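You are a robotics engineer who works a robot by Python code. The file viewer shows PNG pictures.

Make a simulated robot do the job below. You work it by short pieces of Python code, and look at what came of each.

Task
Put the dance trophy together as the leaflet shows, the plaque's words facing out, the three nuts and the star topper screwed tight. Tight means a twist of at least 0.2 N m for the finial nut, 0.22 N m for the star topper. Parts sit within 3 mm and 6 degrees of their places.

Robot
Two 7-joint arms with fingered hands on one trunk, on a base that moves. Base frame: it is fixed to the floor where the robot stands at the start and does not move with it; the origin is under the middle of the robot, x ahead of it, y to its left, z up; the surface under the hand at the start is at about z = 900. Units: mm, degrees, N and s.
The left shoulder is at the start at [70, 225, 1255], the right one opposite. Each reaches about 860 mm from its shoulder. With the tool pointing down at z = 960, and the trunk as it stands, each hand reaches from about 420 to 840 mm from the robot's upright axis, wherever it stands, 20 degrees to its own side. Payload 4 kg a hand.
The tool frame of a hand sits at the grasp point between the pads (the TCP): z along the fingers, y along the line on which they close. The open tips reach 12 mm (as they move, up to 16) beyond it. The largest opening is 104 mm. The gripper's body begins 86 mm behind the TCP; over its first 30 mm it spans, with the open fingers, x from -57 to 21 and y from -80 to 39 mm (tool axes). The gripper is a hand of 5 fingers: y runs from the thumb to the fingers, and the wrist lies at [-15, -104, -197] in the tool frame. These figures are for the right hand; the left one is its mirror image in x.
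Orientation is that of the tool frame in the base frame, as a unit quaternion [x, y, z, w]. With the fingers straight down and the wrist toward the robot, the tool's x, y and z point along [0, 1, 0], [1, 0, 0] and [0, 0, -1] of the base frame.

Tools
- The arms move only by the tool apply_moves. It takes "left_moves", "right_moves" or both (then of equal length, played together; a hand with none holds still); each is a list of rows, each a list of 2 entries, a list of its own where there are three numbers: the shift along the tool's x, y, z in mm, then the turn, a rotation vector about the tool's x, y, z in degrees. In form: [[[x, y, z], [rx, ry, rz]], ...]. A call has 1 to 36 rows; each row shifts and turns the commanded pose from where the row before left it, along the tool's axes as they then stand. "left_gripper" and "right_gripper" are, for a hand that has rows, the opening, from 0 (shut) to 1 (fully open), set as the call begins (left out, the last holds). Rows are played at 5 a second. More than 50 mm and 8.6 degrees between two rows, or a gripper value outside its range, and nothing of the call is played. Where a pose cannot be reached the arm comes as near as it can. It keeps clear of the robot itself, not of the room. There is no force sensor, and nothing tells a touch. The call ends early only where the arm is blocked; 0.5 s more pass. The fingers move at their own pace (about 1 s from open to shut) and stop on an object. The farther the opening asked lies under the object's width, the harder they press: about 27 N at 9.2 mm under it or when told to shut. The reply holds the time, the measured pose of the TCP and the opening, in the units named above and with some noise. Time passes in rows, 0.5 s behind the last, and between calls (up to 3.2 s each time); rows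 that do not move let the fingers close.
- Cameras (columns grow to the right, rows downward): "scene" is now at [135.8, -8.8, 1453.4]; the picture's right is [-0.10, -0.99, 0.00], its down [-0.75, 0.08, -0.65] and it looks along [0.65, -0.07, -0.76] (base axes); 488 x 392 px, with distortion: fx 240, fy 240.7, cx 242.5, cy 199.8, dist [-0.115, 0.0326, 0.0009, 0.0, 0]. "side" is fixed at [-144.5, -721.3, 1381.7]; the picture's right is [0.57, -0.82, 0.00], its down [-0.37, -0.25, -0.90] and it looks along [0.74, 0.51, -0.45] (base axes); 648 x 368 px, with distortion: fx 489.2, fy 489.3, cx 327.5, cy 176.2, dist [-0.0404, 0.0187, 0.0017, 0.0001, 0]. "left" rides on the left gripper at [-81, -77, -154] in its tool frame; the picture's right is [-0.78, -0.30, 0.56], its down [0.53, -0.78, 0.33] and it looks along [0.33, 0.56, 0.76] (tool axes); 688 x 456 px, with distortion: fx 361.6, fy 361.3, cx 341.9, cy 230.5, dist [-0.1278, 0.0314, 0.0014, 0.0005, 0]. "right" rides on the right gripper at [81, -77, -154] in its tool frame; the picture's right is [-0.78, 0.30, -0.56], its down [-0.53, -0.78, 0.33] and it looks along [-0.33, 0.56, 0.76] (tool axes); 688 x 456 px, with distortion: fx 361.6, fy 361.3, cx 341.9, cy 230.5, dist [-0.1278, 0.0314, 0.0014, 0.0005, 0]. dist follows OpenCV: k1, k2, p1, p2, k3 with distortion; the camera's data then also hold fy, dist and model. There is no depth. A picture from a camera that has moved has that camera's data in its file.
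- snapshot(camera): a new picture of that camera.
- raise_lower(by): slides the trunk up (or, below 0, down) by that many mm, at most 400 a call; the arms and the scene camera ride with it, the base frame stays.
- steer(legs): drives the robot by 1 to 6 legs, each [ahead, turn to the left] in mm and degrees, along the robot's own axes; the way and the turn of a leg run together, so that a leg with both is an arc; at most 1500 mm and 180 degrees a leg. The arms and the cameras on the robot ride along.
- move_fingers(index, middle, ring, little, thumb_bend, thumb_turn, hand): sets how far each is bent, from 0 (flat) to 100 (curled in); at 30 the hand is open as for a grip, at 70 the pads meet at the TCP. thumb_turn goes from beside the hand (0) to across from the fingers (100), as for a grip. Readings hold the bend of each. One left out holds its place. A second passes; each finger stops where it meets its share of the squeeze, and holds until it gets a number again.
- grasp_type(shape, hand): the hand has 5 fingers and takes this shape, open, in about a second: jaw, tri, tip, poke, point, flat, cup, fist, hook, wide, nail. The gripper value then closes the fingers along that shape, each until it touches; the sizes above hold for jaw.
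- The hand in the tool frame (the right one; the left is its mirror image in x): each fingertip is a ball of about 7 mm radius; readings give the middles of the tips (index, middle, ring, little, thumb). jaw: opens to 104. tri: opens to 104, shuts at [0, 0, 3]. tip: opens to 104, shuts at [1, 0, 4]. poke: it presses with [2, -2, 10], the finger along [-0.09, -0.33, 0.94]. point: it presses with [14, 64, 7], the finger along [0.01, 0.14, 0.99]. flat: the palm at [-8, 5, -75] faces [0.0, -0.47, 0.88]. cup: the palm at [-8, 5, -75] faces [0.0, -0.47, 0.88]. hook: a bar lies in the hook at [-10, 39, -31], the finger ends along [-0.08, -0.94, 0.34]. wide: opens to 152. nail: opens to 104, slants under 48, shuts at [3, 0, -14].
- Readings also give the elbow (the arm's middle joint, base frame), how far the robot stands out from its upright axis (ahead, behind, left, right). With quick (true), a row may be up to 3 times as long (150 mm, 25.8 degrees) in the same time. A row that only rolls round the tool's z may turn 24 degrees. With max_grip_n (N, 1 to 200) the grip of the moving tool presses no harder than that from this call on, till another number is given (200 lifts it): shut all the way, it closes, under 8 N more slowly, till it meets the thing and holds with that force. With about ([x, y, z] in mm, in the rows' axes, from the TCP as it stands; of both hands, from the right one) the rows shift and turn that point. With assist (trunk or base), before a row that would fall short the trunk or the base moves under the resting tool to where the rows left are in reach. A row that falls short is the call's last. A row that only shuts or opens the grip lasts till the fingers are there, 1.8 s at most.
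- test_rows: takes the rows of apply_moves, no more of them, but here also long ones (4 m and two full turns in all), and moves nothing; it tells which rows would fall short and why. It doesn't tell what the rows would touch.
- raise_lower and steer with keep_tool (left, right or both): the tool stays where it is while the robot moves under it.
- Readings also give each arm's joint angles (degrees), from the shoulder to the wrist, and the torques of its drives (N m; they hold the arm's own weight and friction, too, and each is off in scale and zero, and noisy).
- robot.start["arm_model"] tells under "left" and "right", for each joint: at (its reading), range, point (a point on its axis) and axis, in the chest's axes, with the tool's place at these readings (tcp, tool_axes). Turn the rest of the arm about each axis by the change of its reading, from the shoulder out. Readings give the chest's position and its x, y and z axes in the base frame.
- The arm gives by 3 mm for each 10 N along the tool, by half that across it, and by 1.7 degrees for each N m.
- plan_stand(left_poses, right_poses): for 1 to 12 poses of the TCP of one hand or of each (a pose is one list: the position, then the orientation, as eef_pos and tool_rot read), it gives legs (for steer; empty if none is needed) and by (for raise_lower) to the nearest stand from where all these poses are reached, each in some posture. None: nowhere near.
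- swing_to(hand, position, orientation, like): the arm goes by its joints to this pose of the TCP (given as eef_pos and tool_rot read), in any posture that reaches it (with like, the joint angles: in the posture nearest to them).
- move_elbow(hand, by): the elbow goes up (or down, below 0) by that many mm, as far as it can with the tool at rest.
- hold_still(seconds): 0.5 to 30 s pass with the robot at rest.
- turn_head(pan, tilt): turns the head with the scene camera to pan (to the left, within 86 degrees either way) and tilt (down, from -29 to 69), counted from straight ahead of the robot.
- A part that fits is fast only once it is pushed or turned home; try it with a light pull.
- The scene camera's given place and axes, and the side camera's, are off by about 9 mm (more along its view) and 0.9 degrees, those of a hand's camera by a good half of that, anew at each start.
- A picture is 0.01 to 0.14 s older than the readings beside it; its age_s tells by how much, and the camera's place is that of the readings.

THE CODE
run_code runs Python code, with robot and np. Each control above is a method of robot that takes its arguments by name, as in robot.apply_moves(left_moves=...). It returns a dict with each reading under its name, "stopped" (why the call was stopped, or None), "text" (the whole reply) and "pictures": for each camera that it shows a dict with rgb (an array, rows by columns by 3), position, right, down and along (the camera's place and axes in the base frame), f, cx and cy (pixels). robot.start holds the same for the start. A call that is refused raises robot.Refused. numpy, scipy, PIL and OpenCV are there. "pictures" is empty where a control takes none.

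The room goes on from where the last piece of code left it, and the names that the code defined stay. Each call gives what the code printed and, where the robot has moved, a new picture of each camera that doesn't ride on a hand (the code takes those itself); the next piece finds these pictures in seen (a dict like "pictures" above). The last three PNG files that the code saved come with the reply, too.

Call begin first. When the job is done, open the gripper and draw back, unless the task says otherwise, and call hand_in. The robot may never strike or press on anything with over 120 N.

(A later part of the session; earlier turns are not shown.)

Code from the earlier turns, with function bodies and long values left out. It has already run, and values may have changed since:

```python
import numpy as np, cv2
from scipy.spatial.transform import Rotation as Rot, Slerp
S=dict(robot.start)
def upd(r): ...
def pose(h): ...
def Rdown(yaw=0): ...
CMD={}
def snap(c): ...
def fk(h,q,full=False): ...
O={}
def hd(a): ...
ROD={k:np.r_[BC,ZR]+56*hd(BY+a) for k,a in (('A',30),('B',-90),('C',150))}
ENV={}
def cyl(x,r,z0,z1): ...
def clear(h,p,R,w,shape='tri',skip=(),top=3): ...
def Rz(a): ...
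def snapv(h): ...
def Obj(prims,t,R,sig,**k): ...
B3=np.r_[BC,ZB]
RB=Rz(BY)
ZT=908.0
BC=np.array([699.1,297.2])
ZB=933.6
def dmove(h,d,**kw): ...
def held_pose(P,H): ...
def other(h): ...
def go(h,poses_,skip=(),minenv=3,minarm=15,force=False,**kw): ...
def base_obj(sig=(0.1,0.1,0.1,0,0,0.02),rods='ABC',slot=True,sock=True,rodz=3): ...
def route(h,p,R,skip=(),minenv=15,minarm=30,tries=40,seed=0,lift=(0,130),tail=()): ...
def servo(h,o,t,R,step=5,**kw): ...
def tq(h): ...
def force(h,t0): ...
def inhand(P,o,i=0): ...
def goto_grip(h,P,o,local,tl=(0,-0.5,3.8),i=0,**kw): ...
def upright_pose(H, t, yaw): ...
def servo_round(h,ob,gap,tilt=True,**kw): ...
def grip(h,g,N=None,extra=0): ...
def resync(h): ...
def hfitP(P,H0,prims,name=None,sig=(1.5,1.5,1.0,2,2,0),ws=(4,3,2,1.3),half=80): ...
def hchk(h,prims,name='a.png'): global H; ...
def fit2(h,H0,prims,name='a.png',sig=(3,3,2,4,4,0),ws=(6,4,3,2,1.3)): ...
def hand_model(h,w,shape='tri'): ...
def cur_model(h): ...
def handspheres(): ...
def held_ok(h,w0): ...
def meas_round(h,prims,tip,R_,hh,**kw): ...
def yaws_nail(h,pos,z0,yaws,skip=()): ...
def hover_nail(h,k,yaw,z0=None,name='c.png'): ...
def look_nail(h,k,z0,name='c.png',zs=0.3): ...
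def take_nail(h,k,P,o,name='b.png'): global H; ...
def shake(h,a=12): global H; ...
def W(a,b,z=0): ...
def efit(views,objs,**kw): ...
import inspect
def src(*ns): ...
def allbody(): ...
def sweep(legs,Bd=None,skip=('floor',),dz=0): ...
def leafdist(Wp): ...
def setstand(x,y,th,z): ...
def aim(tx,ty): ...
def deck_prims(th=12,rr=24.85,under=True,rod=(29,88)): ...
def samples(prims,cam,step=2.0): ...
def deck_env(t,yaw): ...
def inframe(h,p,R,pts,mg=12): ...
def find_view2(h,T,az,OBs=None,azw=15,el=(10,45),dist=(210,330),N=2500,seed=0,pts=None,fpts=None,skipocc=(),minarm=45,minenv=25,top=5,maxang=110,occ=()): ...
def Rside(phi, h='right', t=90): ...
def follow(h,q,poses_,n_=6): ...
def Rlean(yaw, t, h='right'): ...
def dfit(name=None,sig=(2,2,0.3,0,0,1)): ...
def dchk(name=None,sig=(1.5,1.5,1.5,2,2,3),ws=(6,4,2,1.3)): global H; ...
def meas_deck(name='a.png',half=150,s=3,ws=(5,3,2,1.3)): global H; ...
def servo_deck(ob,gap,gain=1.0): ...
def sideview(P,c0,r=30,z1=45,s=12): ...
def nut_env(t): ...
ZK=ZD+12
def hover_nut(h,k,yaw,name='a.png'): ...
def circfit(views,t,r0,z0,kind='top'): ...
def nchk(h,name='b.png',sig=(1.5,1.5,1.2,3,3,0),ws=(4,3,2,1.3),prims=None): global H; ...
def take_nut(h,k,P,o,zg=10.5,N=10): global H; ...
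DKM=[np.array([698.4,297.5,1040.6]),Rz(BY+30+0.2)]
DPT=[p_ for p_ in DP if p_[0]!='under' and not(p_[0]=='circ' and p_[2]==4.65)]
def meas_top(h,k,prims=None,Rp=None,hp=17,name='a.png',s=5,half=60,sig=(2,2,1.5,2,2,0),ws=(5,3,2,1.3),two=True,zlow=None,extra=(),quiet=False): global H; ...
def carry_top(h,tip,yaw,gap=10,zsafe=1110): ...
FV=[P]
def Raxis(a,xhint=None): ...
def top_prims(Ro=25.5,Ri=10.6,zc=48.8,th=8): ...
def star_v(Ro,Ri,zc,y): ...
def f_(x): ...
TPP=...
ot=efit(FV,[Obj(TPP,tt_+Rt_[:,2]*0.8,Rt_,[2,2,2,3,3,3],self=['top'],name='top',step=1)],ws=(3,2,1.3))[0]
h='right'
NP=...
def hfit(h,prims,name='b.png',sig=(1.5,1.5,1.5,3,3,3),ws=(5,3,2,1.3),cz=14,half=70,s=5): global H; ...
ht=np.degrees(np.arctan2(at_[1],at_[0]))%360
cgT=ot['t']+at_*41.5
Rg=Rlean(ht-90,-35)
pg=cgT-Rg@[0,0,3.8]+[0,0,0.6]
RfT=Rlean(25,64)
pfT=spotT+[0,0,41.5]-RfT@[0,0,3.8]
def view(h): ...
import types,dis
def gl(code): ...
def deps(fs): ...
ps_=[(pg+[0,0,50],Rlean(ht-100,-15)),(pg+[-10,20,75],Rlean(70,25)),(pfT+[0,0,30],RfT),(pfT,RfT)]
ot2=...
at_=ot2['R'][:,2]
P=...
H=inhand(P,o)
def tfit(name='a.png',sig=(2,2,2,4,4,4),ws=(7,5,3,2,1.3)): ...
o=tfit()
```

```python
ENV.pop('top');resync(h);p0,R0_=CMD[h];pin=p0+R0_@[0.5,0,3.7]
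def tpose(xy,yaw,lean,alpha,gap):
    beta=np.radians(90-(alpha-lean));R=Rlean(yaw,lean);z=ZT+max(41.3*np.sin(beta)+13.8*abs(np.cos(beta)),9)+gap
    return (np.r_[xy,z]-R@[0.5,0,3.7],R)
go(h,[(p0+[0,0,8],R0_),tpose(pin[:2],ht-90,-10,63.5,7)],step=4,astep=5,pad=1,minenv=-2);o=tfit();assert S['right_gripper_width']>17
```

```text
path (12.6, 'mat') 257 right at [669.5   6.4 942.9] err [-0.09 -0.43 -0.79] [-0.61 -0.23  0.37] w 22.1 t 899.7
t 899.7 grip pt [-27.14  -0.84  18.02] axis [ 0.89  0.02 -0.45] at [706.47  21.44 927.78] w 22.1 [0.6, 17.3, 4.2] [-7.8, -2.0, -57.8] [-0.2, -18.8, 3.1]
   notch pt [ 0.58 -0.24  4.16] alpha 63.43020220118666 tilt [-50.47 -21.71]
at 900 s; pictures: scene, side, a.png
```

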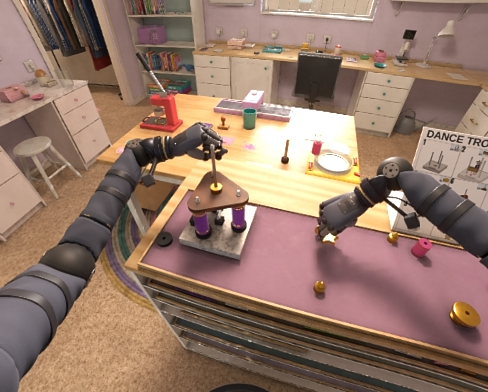

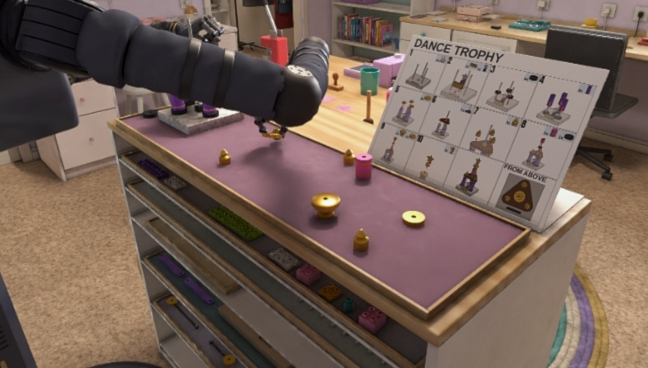

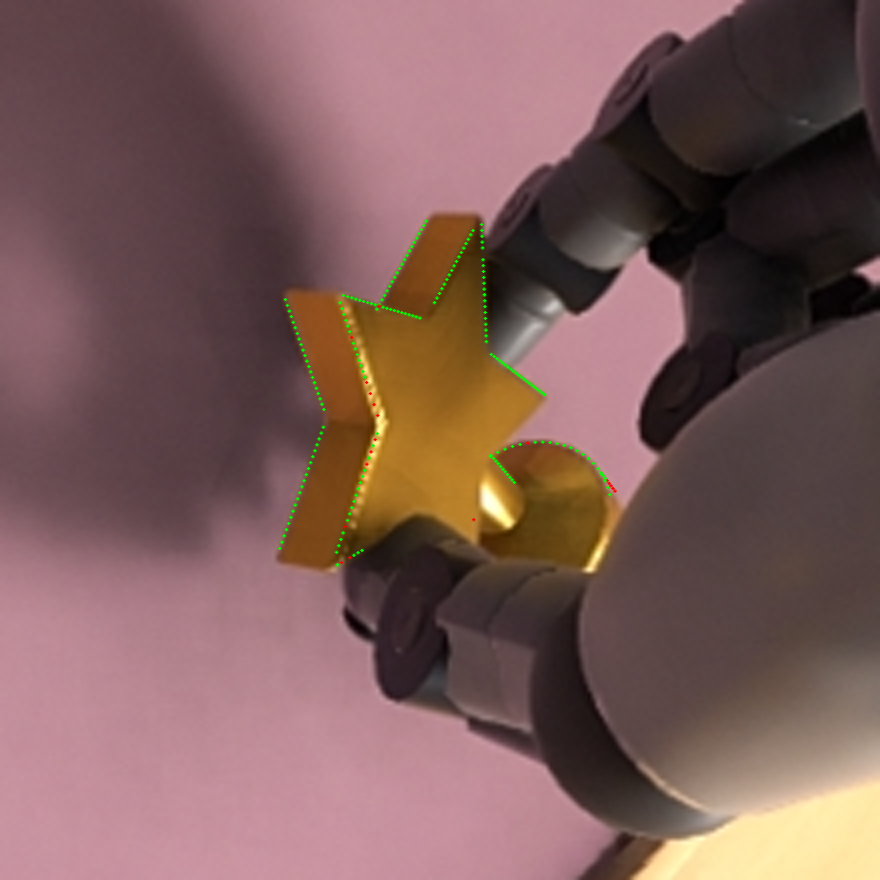

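```python
go(h,[tpose((666,20),85,18,63.5,9),tpose((662,40),50,42,63.5,10),tpose((660,60),25,63.5,63.5,12)],step=10,astep=6,pad=1,minenv=5);assert S['right_gripper_width']>17
resync(h);o=tfit();print(S['right_joint angles'],S['right_elbow'])
dR=Rot.align_vectors([[0,0,1.]],[o['R'][:,2]])[0].as_matrix();servo(h,o,np.r_[o['t'][:2],ZT+3],dR@o['R'],step=4)
t0=tq(h)
for i in range(6):
    o=tfit('b.png');F=force(h,t0);print(o['t'][2]-ZT,F)
    if F[2]<-3 or o['t'][2]-ZT<-0.3: break
    dmove(h,[0,0,-1.2],pad=1,verbose=False)
```

```text
path (27.0, 'mat') 246 right at [662.4  56.  961.1] err [ 0.91 -0.8  -1.4 ] [-0.31  0.09  0.37] w 21.5 t 905.9
t 905.9 grip pt [-26.67  -1.05  18.57] axis [ 0.89  0.01 -0.45] at [658.6   60.05 919.21] w 21.5 [0.6, 17.3, 4.2] [-7.9, -3.0, -53.9] [-0.2, -18.8, 3.1]
   notch pt [ 1.02 -0.59  4.63] alpha 63.27597517805221 tilt [0.98 0.43]
[43.6, 52.3, -59.6, 84.3, 135.3, -46.8, -11.8] [369.5, -278.3, 1107.6]
right at [660.   54.8 953.1] err [-1.08 -1.35 -0.38] [ 0.17 -0.06  0.03] w 21.6 t 906.9
t 906.9 grip pt [-26.28  -1.1   18.4 ] axis [ 0.89  0.01 -0.46] at [657.95  59.55 911.68] w 21.6 [0.6, 17.3, 4.2] [-7.9, -3.0, -53.9] [-0.2, -18.8, 3.1]
   notch pt [ 1.32 -0.76  4.29] alpha 62.9285281933395 tilt [ 0.   -0.52]
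3.6832975907241234 [0. 0. 0.]
t 907.5 grip pt [-26.32  -1.09  18.47] axis [ 0.89  0.01 -0.45] at [657.45  59.94 910.36] w 21.6 [0.6, 17.3, 4.2] [-7.9, -3.0, -53.9] [-0.2, -18.8, 3.1]
   notch pt [ 1.29 -0.72  4.38] alpha 62.95386635490541 tilt [-0.02 -0.37]
2.361377590379334 [-0.13  0.01 -0.2 ]
t 907.9 grip pt [-26.29  -0.96  18.54] axis [ 0.89  0.01 -0.46] at [658.23  61.06 909.26] w 21.6 [0.6, 17.3, 4.2] [-7.9, -3.0, -53.9] [-0.2, -18.8, 3.1]
   notch pt [ 1.3  -0.66  4.4 ] alpha 62.86873417539254 tilt [-0.13 -0.51]
1.2600314383947762 [ 0.05  0.19 -0.18]
t 908.4 grip pt [-26.17  -0.99  18.51] axis [ 0.89  0.01 -0.46] at [658.55  60.73 908.45] w 21.6 [0.6, 17.3, 4.2] [-7.9, -3.0, -53.9] [-0.2, -18.8, 3.1]
   notch pt [ 1.42 -0.64  4.38] alpha 62.87674904497955 tilt [-0.03 -0.55]
0.44628520797709825 [-0.13 -0.12 -0.67]
t 908.9 grip pt [-25.01  -1.53  17.83] axis [ 0.88  0.01 -0.47] at [657.96  59.51 908.94] w 21.7 [0.6, 17.3, 4.2] [-7.9, -3.0, -53.9] [1.4, -18.8, 2.7]
   notch pt [ 2.34 -1.29  3.25] alpha 61.93863472645376 tilt [ 0.26 -1.49]
0.9445773663716182 [ 0.13  0.36 -2.04]
t 909.8 grip pt [-25.15  -1.23  18.1 ] axis [ 0.89  0.01 -0.46] at [657.69  60.82 907.92] w 22.4 [1.4, 17.1, 3.8] [-7.4, -3.2, -56.4] [1.4, -18.8, 2.7]
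   notch pt [ 2.31 -1.02  3.71] alpha 62.33547488008778 tilt [-0.02 -1.25]
-0.07716587918343976 [ 0.43 -0.03 -3.72]
at 910 s; pictures: scene, side, a.png, b.png
```

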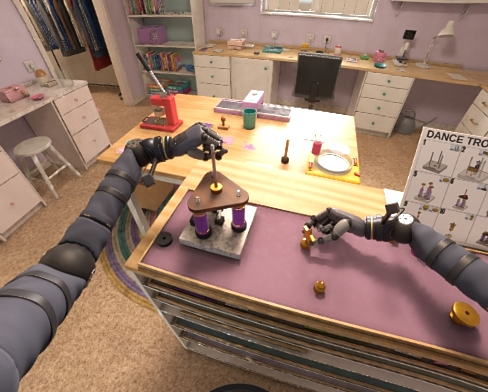

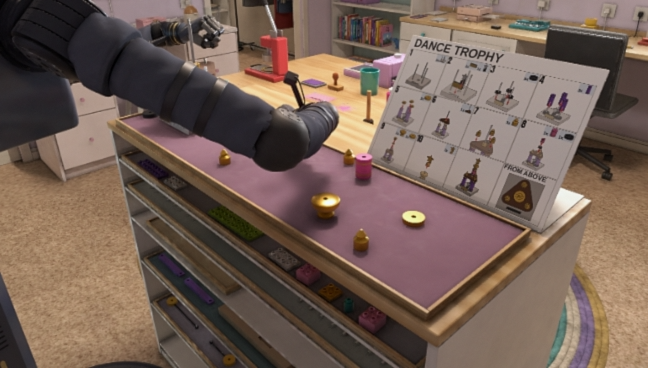

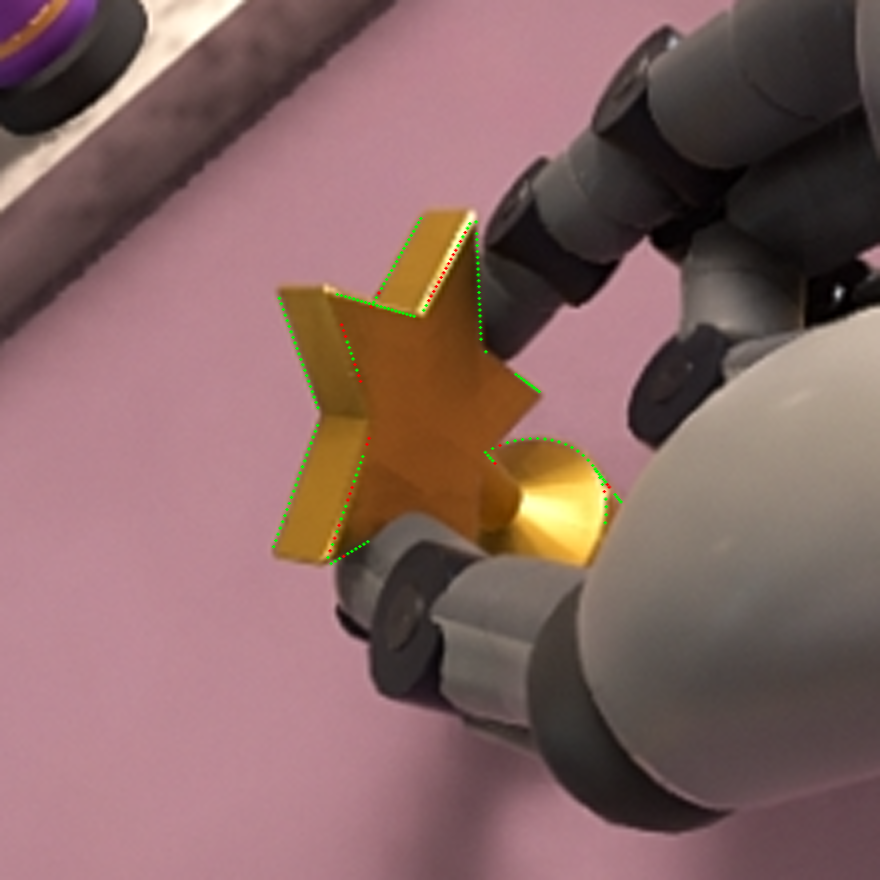

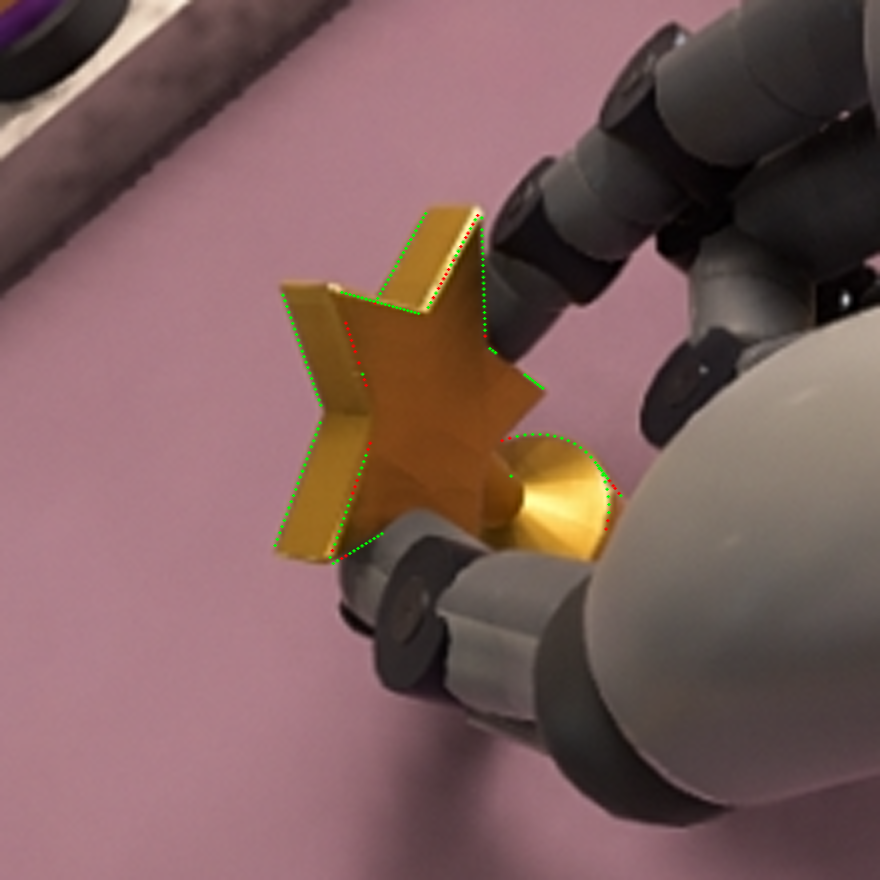

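```python
dmove(h,[0,0,1.0],pad=1,verbose=False);grip(h,0.44);dmove(h,hd(-65)*30+[0,0,4],step=6,pad=1,verbose=False);dmove(h,hd(-65)*15+[0,0,50],step=12,pad=1)
P=snapv(h);yw=np.degrees(np.arctan2(o['R'][1,0],o['R'][0,0]))
o=efit([P],[Obj(TPP,np.r_[o['t'][:2],ZT+0.5],Rz(yw),[2,2,0.7,2,2,4],name='top',step=1)],ws=(7,5,3,2,1.3),name='a.png',s=4,crop=(o['t']+[0,0,40],110))[0]
TPp=np.r_[o['t'][:2],ZT];TY=float(np.degrees(np.arctan2(o['R'][1,0],o['R'][0,0])));print(TPp,TY,np.degrees(o['R'][:2,2]))
def top_env(t,yw): return [cyl(t,14,t[2],t[2]+24),('b',t[:2].copy(),(yw,25,4.5),t[2]+25,t[2]+60),('b',t[:2].copy(),(yw,8,4.5),t[2]+25,t[2]+75)]
ENV['top']=top_env(TPp,TY);O['top']=TPp+[0,0,74]
```

```text
right w 44.2 [0.0, 29.9, 3.5] [-8.9, -4.1, -47.1] [-0.5, -31.6, 3.0] None
right at [ 679.5   14.3 1002. ] err [-0.6  -1.06 -0.48] [-0.01  0.06 -0.08] w 44.2 t 915.3
cams [[-0.04, 0.08, -0.05]]
top t [658.37  59.47 908.6 ] d [ 0.68 -1.36  0.1   1.71 -0.01  1.05] sd [0.53 0.7  0.59 0.3  0.13 0.23] inl [(0, 175, 199)]
[658.37  59.47 908.  ] -157.38237549299978 [ 0.01 -1.71]
at 915 s; pictures: scene, side, a.png
```

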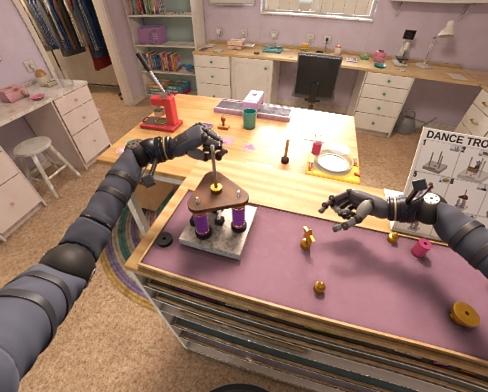

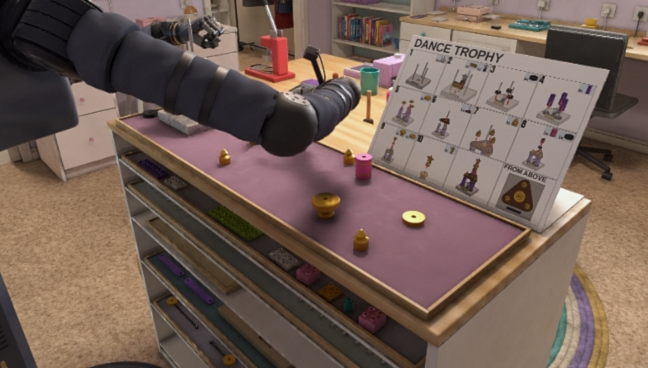

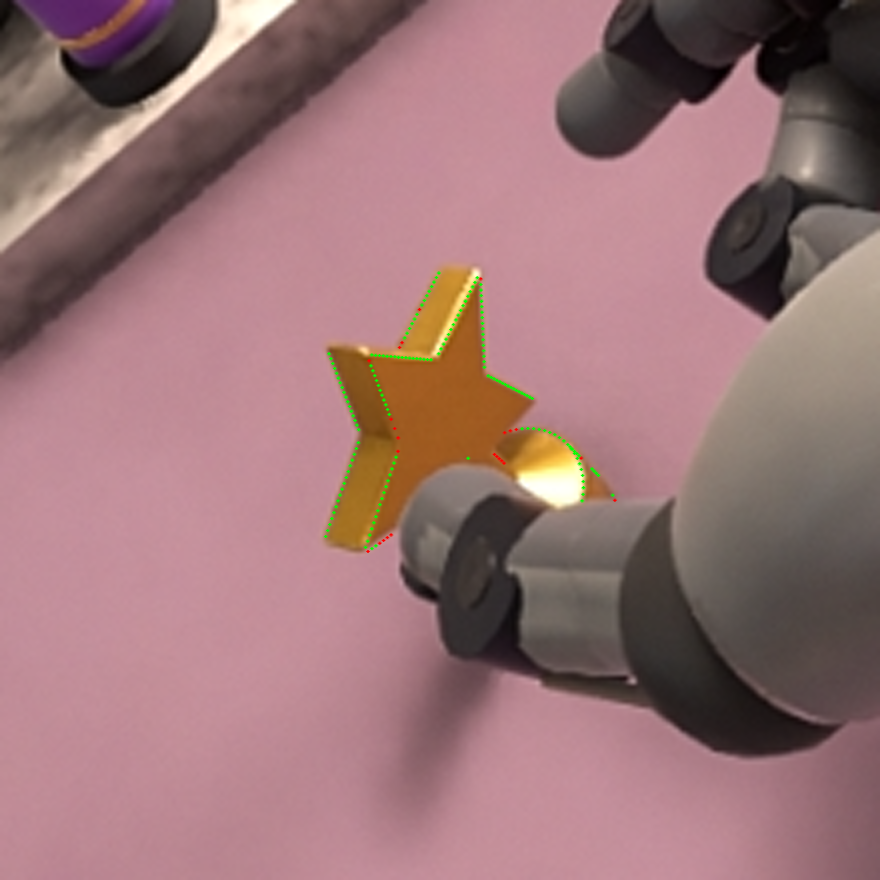

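```python
def take_tip(h,k,P,o,zg=11.5,w=20.8,N=10,prims=None,cz=14):
    global H
    prims=NP if prims is None else prims;tl=np.array([0.3 if h=='right' else -0.3,-0.5,3.5])
    goto_grip(h,P,o,[0,0,zg+6],tl=tl,step=10,pad=1);t_=o['t'].copy();R_=o['R']
    for i in range(4):
        P=snapv(h);o=efit([P],[Obj(prims,t_,R_,[1.5,1.5,0.2,0,0,0],self=[k],name=k,step=1)],ws=(4,2,1.3),verbose=False)[0]
        e_=o['t']+[0,0,zg]-P['TP']-o['cams'][0]-P['TR']@tl;et=P['TR'].T@e_;print('part - tips (tool)',et)
        if i>0 and abs(et[0])<0.6 and abs(et[1])<1.2 and abs(et[2])<1.0: break
        if i<3: dmove(h,e_*(0.9 if i==0 else 0.7),step=4,pad=1,verbose=False)
    H=inhand(P,o);grip(h,w/104,N);upd(robot.hold_still(seconds=0.8));ENV.pop(k,None)
    dmove(h,[0,0,8],step=3,pad=1,verbose=False);o=hfit(h,prims,'a.png',cz=cz)
    upd(robot.apply_moves(**{h+'_moves':[[[8,0,0],[0,0,0]],[[-8,0,0],[0,0,0]],[[0,0,-15],[0,0,0]],[[0,0,15],[0,0,0]]]*2}));return hfit(h,prims,'b.png',cz=cz)
def held(h,wmin=17): assert S[h+'_gripper_width']>wmin,'part lost'
grip(h,0.35);resync(h)
print([(y,clear(h,np.r_[O['nL'][:2],ZT+15],Rdown(y),36,'tip',skip=('nL','mat','table'),top=1)[0]) for y in (35,50,65,80)])
P,o=hover_nut(h,'nL',60)
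o=take_tip(h,'nL',P,o);print(S['right_joint angles'])
```

```text
right w 36.1 [0.4, 25.1, 3.5] [-8.9, -4.1, -47.1] [0.3, -26.7, 2.8] None
[(35, ('top', 56.9)), (50, ('top', 53.0)), (65, ('top', 46.6)), (80, ('top', 44.9))]
path (30.2, 'top') 262 right at [ 534.7   39.5 1059.9] err [-0.91  1.22 -0.1 ] [ 0.02 -0.36 -0.13] w 37.4 t 919.3
path (23.9, 'nL') 292 right at [534.1  35.4 970.4] err [-1.51 -2.88  0.4 ] [ 0.06  0.22 -0.13] w 37.4 t 920.8
cams [[0.02, 0.01, 0.46]]
nL t [535.02  37.77 907.84] d [-0.59 -0.5  -0.16 -0.   -0.    0.  ] sd [0.55 0.52 0.27 0.   0.   0.  ] inl [(0, 170, 189)]
shift [  0.66   1.76 -41.25]
right at [535.8  39.2 928.6] err [-0.47 -0.83 -0.15] [-0.02  0.36 -0.13] w 37.4 t 922.1
part - tips (tool) [-1.13 -0.54  5.89]
part - tips (tool) [ 0.24 -0.21 -0.13]
right w 22.6 [0.3, 15.7, 4.1] [-9.1, -3.8, -49.8] [0.2, -18.5, 2.3] None
t 926.2 grip pt [-0.34 -1.18  4.9 ] axis [ 0.02  0.03 -1.  ] at [534.43  36.99 915.82] w 22.9 [-1.2, 16.5, 3.6] [-7.6, -4.2, -54.7] [-0.4, -19.4, 2.2]
t 928.3 grip pt [-0.1  -1.12  5.01] axis [ 0.02  0.03 -1.  ] at [535.6   36.78 916.77] w 20.5 [-0.9, 16.3, 4.5] [-9.3, -4.3, -54.0] [0.6, -17.8, 2.8]
[52.8, 66.6, -74.2, 128.6, 66.1, -47.5, 2.3]
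at 928 s; pictures: scene, side, a.png, b.png
```

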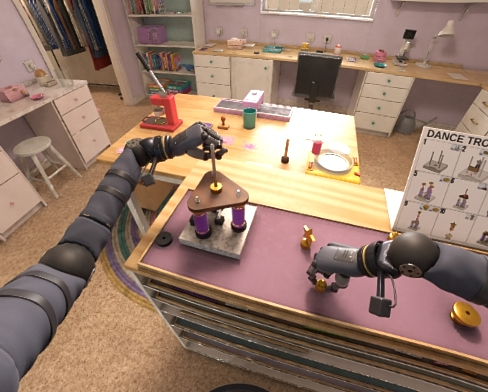

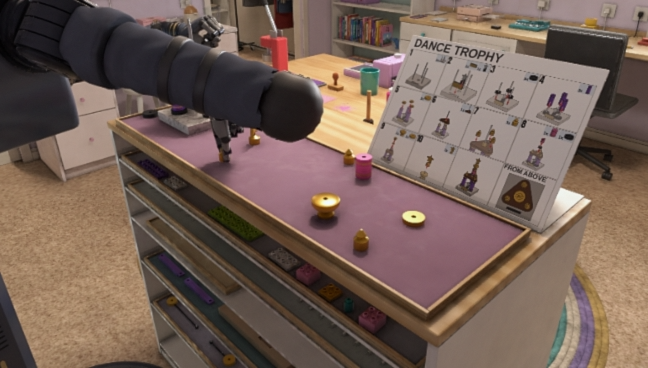

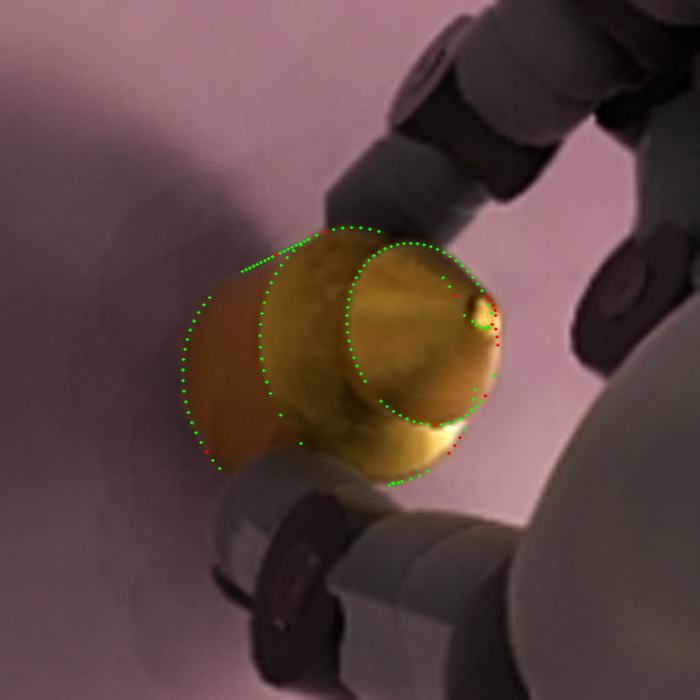

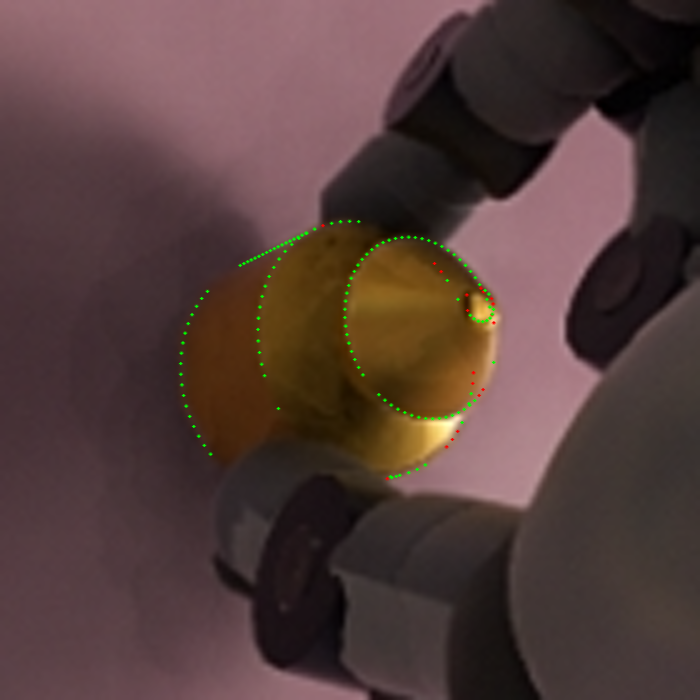

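```python
def carry_top(h,tip,yaw,gap=10,zsafe=1105,wmin=17):
    p,R=upright_pose(H,np.array(tip)+[0,0,gap],yaw);p0,R0_=CMD[h];zs=max(zsafe+H[0][2],p[2]+18)
    go(h,[(np.r_[p0[:2],max(p0[2],1020)],R0_)],minenv=-3,step=12);held(h,wmin)
    go(h,route(h,np.r_[p[:2],zs],R,tail=[(p,R)],lift=(0,60),minarm=20,minenv=10),pad=1,step=18,astep=6);held(h,wmin);resync(h);go(h,[(p,R)],step=8,pad=1,minenv=2);held(h,wmin)
carry_top('right',ROD['B'],36)
ob=meas_top('right','B');print(S['right_joint angles'])
```

```text
path (34.1, 'mat') 295 right at [ 536.    37.8 1018.8] err [-0.88 -1.29 -1.2 ] [ 0.06  0.22 -0.13] w 21.2 t 930.4
path (16.8, 'rodD') 54 right at [ 687.7  241.1 1118.2] err [-0.7  -1.86 -2.11] [-0.3   0.23 -0.26] w 18.9 t 934.3
path (15.9, 'rodD') 47 right at [ 686.7  243.1 1092.2] err [-1.7   0.14 -1.15] [ 0.05 -0.09  0.36] w 18.9 t 935.5
off [0.22 0.17 7.77] sd [0.23 0.24 0.11] tilt [ 0.65 -0.9 ] rod shift [-0.75 -0.45] deck d [ 0.32  0.29 -0.02] cams [[0.2, -0.8, -0.4], [0.3, 0.7, 0.5]]
[80.0, 21.0, -72.1, 100.0, 58.7, -74.8, 40.9]
at 936 s; pictures: scene, side, a.png
```

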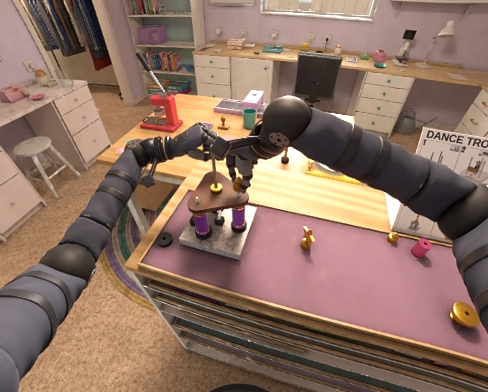

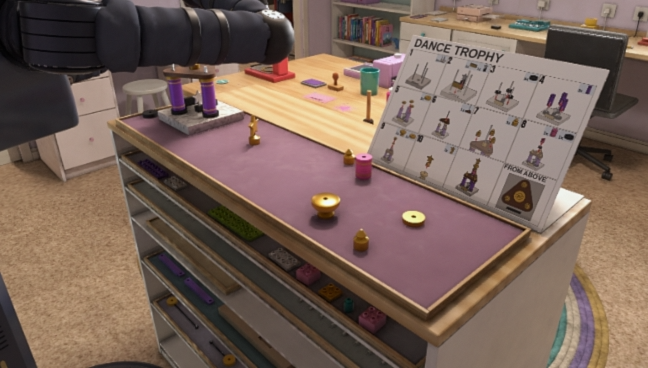

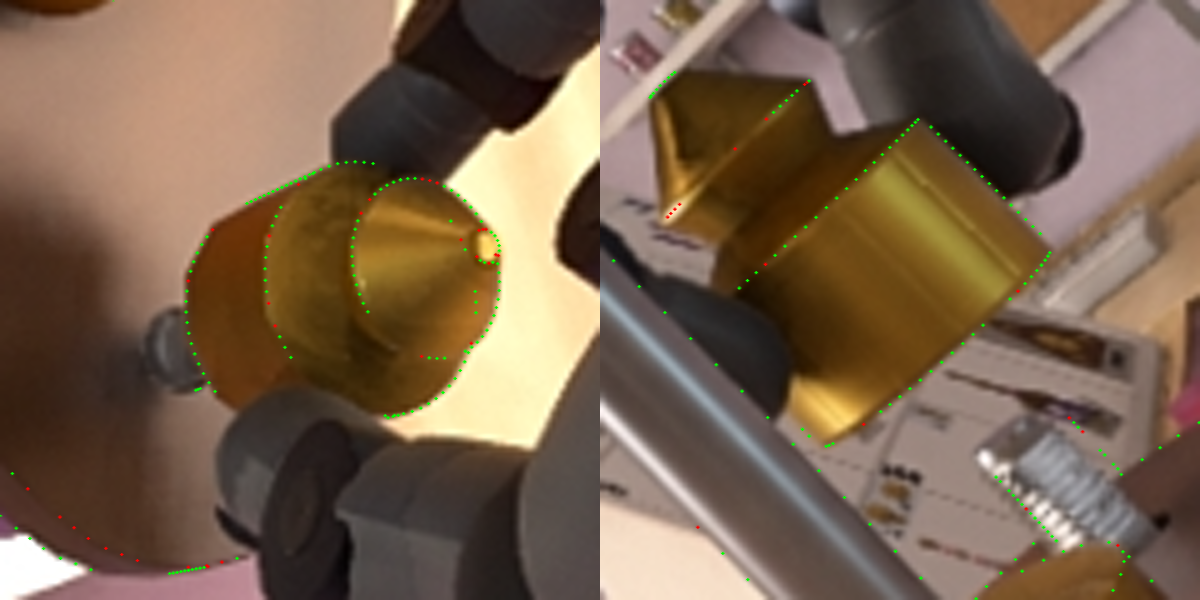

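```python
def calib_deck(h,k,V=None,name='b.png'):
    V=[snapv(h),snapv(other(h))] if V is None else V;t,R=held_pose(V[0],H)
    occ=nut_env(t)
    rp=[]
    for kk in 'ABC':
        if ('n'+kk) not in ENV:
            c_=RB.T@(ROD[kk]-B3);rp+=[('sil',c_[:2],3.92,ZK+0.5-ZB,1065.4-ZB),('circ',(c_[0],c_[1],1068-ZB),3.05,'top')]
    bo=base_obj(sig=(0.01,0.01,0.01,0,0,0.01),slot=False,sock=False,rods='');bo['prims']=bo['prims']+rp;bo['step']=0.8;bo['occ']=occ;bo['self']=bo['self']
    o=efit(V,[bo,Obj(DPT,DKM[0],DKM[1],[0.7,0.7,0.3,0.1,0.1,0.5],self=['deck','rodD'],name='deck',step=2,occ=occ)],ws=(3,2,1.3),name=name,s=3,crop=(np.r_[BC[:2],1060],150),camsig=(0.9,0.05))
    DKM[0]=o[1]['t'];DKM[1]=o[1]['R'];return o
dmove(h,[0,0,16],step=6,pad=1);o=calib_deck(h,'B')
```

```text
right at [ 688.2  242.4 1108.8] err [-0.2  -0.56 -0.55] [ 0.05 -0.09  0.36] w 18.9 t 936.6
cams [[-0.54, -1.15, 0.57], [-0.21, 0.13, 0.77]]
base t [699.1 297.2 933.6] d [ 0.  0. -0. -0.  0. -0.] sd [0.01 0.01 0.01 0.   0.   0.01] inl [(0, 132, 146), (1, 59, 69)]
deck t [ 698.15  297.32 1041.06] d [-0.25 -0.18  0.46  0.01  0.05 -0.01] sd [0.05 0.06 0.07 0.03 0.03 0.05] inl [(0, 357, 384), (1, 241, 267)]
at 937 s; pictures: scene, side, b.png
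```

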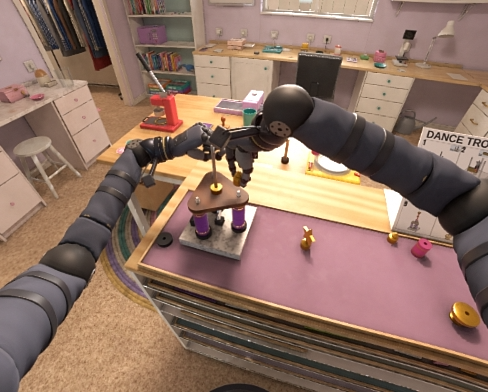

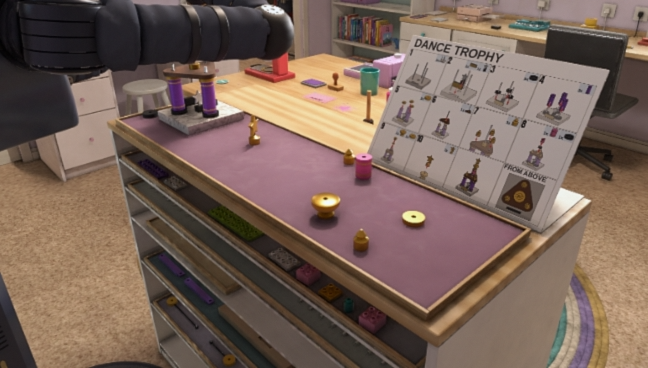

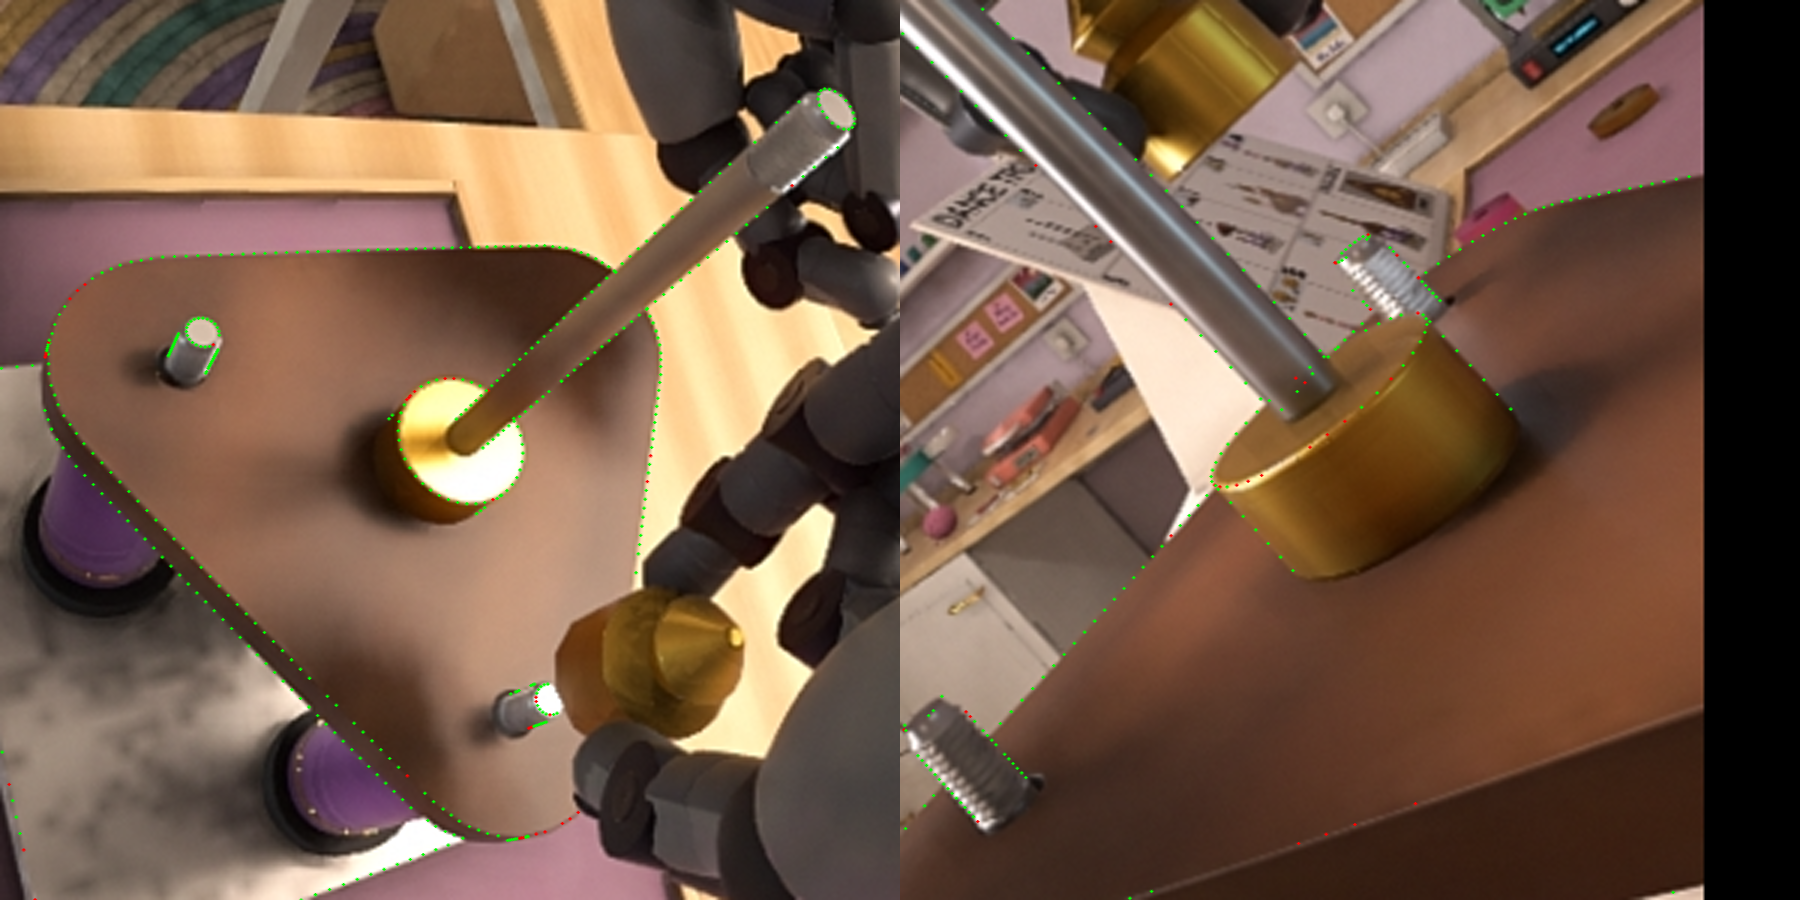

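```python
ZK=DKM[0][2]+12
def align_top(h,k,gap=1.0,tol=0.4,n_=5,wmin=17,**kw):
    ob=meas_top(h,k,**kw);servo_round(h,ob,gap,verbose=False)
    for i in range(n_):
        held(h,wmin);ob=meas_top(h,k,**kw)
        if np.linalg.norm(ob['off'][:2])<tol and np.degrees(np.linalg.norm(ob['R'][:2,2]))<1.6: return ob
        if i<n_-1:
            if np.degrees(np.linalg.norm(ob['R'][:2,2]))>1.3: servo_round(h,ob,gap,verbose=False)
            else: dmove(h,np.r_[-0.6*ob['off'][:2],0.6*(gap-ob['off'][2])],pad=1,verbose=False)
    return ob
ob=align_top(h,'B')
if np.linalg.norm(ob['off'][:2])<0.6:
    t0=tq(h)
    for i in range(6):
        dmove(h,np.r_[-0.4*ob['off'][:2],-1.5],pad=1,verbose=False);F=force(h,t0);ob=meas_top(h,'B');print('   F',F)
        if F[2]<-2.5: break
```

```text
off [ 0.81 -0.81 24.3 ] sd [0.23 0.23 0.11] tilt [ 0.74 -0.81] rod shift [-0.84  0.  ] deck d [0.44 0.13 0.02] cams [[-0.1, -1.0, 0.7], [0.3, 0.4, 0.8]]
off [-1.36  0.55  0.94] sd [0.23 0.27 0.11] tilt [ 0.58 -0.56] rod shift [-0.11 -0.13] deck d [ 0.2   0.13 -0.01] cams [[-0.6, -0.6, 0.3], [0.0, 0.3, 0.9]]
off [-0.08  0.73  0.58] sd [0.23 0.27 0.11] tilt [ 0.31 -0.28] rod shift [-0.09 -0.07] deck d [ 0.29  0.19 -0.01] cams [[-1.2, -1.1, -0.2], [0.1, 0.4, 0.9]]
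off [ 0.24 -0.13  1.17] sd [0.23 0.27 0.11] tilt [ 0.38 -0.54] rod shift [-0.17 -0.12] deck d [0.12 0.09 0.01] cams [[-0.1, -0.4, 0.4], [-0.1, 0.3, 0.8]]
off [ 0.13 -0.24 -0.54] sd [0.23 0.27 0.11] tilt [ 0.4  -0.26] rod shift [-0.17 -0.09] deck d [ 0.21  0.17 -0.03] cams [[-0.6, -1.0, 0.1], [0.0, 0.5, 0.9]]
   F [ 0.92  1.39 -1.77]
off [-0.57 -0.2  -2.41] sd [0.23 0.27 0.11] tilt [ 0.95 -0.52] rod shift [-0.1  -0.06] deck d [ 0.13  0.04 -0.  ] cams [[-0.3, -0.4, 0.6], [-0.0, 0.4, 0.9]]
   F [ 0.85  1.3  -1.26]
off [-0.28  0.08 -3.97] sd [0.23 0.27 0.11] tilt [ 1.19 -0.26] rod shift [-0.12 -0.06] deck d [0.12 0.16 0.04] cams [[-0.2, -0.9, -0.3], [-0.1, 0.4, 0.9]]
   F [ 1.01  1.14 -1.25]
off [ 0.09  0.11 -5.51] sd [0.23 0.27 0.11] tilt [ 0.86 -0.63] rod shift [-0.09 -0.02] deck d [ 0.13 -0.04 -0.06] cams [[-0.4, 0.1, 1.0], [-0.0, 0.2, 0.8]]
   F [ 1.02  1.13 -1.34]
off [ 0.3   0.35 -6.93] sd [0.23 0.27 0.11] tilt [ 0.76 -0.69] rod shift [-0.02 -0.  ] deck d [ 0.08  0.2  -0.02] cams [[-0.3, -1.4, 0.3], [-0.1, 0.5, 0.8]]
   F [ 1.12  1.17 -1.29]
off [-0.17  0.26 -8.37] sd [0.23 0.27 0.11] tilt [ 0.47 -0.85] rod shift [-0. -0.] deck d [0.18 0.08 0.03] cams [[-0.9, -0.7, 0.7], [0.0, 0.3, 0.8]]
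   F [ 0.82  0.88 -1.15]
at 942 s; pictures: scene, side, a.png
```

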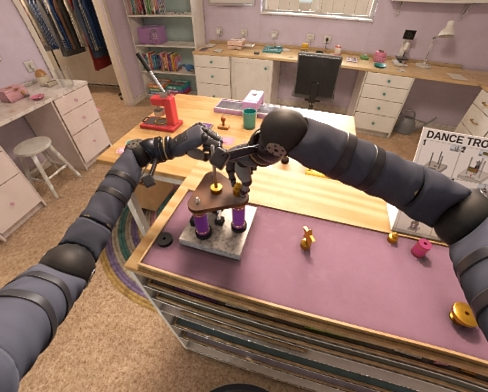

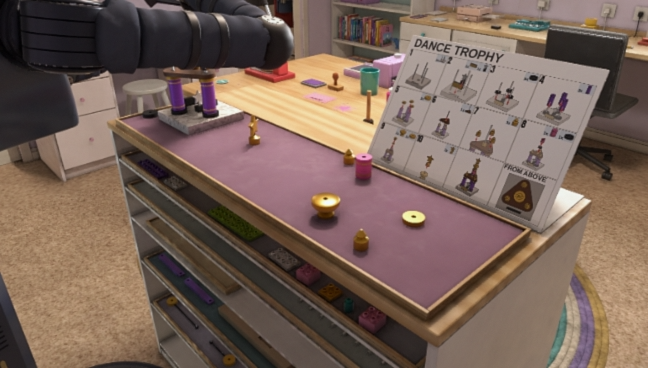

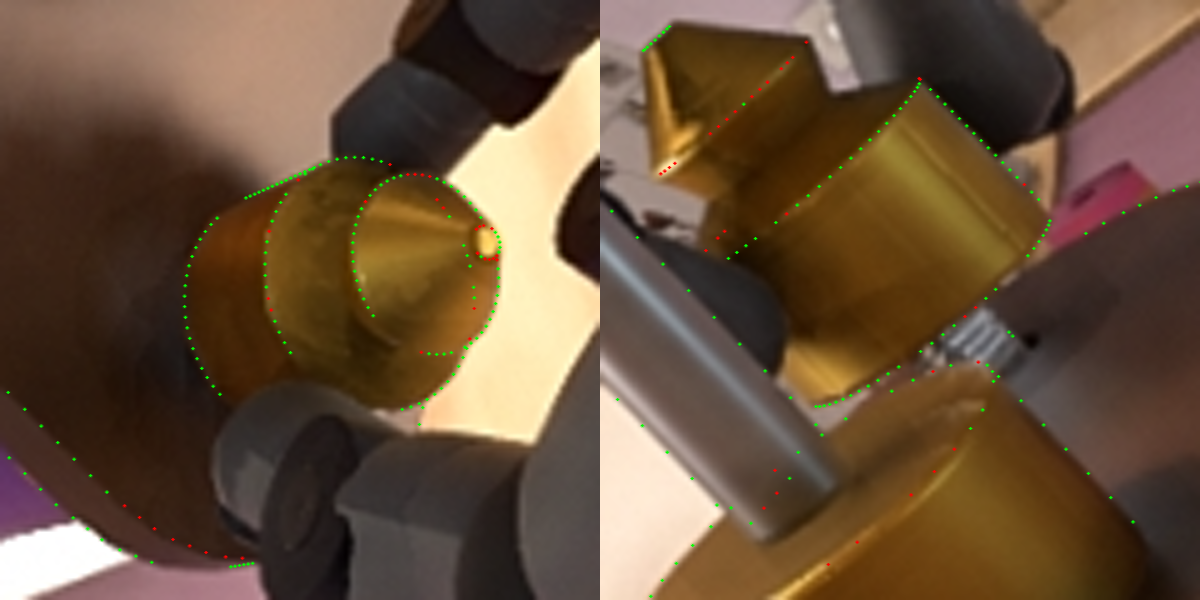

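```python
t0=tq(h)
for i in range(7):
    dmove(h,np.r_[-0.3*ob['off'][:2],-1.0],pad=1,verbose=False);F=force(h,t0);ob=meas_top(h,'B');print('   F',F,'cmd z',round(CMD[h][0][2],2),'H',H[0])
    if F[2]<-2.5: break
```

```text
off [ 0.14 -0.04 -8.68] sd [0.23 0.27 0.11] tilt [ 0.78 -0.17] rod shift [0.01 0.  ] deck d [0.17 0.08 0.01] cams [[-0.9, -0.7, 0.7], [0.1, 0.3, 0.8]]
   F [-0.02  0.49 -0.29] cmd z 1076.32 H [-0.49 -1.36 17.31]
off [ -0.41   0.03 -10.1 ] sd [0.27 0.27 0.11] tilt [ 0.15 -0.27] rod shift [0. 0.] deck d [0.12 0.11 0.01] cams [[-0.6, -0.8, -0.1], [-0.0, 0.3, 0.8]]
   F [-0.45 -0.43  0.44] cmd z 1075.32 H [-0.57 -0.99 17.36]
off [ -0.15  -0.07 -11.5 ] sd [0.27 0.27 0.12] tilt [0.5  0.01] rod shift [0. 0.] deck d [ 0.07  0.15 -0.01] cams [[-0.3, -1.0, -0.2], [-0.1, 0.4, 0.8]]
   F [-0.3   0.14 -0.14] cmd z 1074.32 H [-0.78 -1.23 17.36]
off [ -0.12  -0.11 -11.45] sd [0.27 0.27 0.11] tilt [0.39 0.16] rod shift [0. 0.] deck d [ 0.07  0.14 -0.01] cams [[-0.3, -1.0, -0.2], [-0.1, 0.4, 0.9]]
   F [-0.19  0.27 -0.68] cmd z 1073.32 H [-0.78 -1.31 17.26]
off [  0.01  -0.38 -11.29] sd [0.27 0.27 0.11] tilt [0.25 0.81] rod shift [0. 0.] deck d [0.18 0.   0.06] cams [[-0.8, -0.2, 0.7], [-0.0, 0.2, 0.9]]
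   F [-0.4  -0.89 -0.52] cmd z 1072.32 H [-0.19 -1.13 15.65]
off [ -0.23  -0.16 -11.42] sd [0.27 0.27 0.11] tilt [-0.04  0.05] rod shift [0. 0.] deck d [-0.13  0.09  0.04] cams [[0.1, -1.1, 0.5], [0.6, 0.7, 0.8]]
   F [-0.14  0.11 -1.29] cmd z 1071.32 H [ 0.02 -1.22 14.84]
off [ -0.04  -0.04 -11.38] sd [0.27 0.27 0.11] tilt [-0.36 -0.34] rod shift [0. 0.] deck d [-0.    0.01 -0.02] cams [[-0.5, -0.6, 0.0], [0.5, 0.6, -0.0]]
   F [ 0.39  0.62 -1.47] cmd z 1070.32 H [-0.01 -0.98 13.88]
at 946 s; pictures: scene, side, a.png
```

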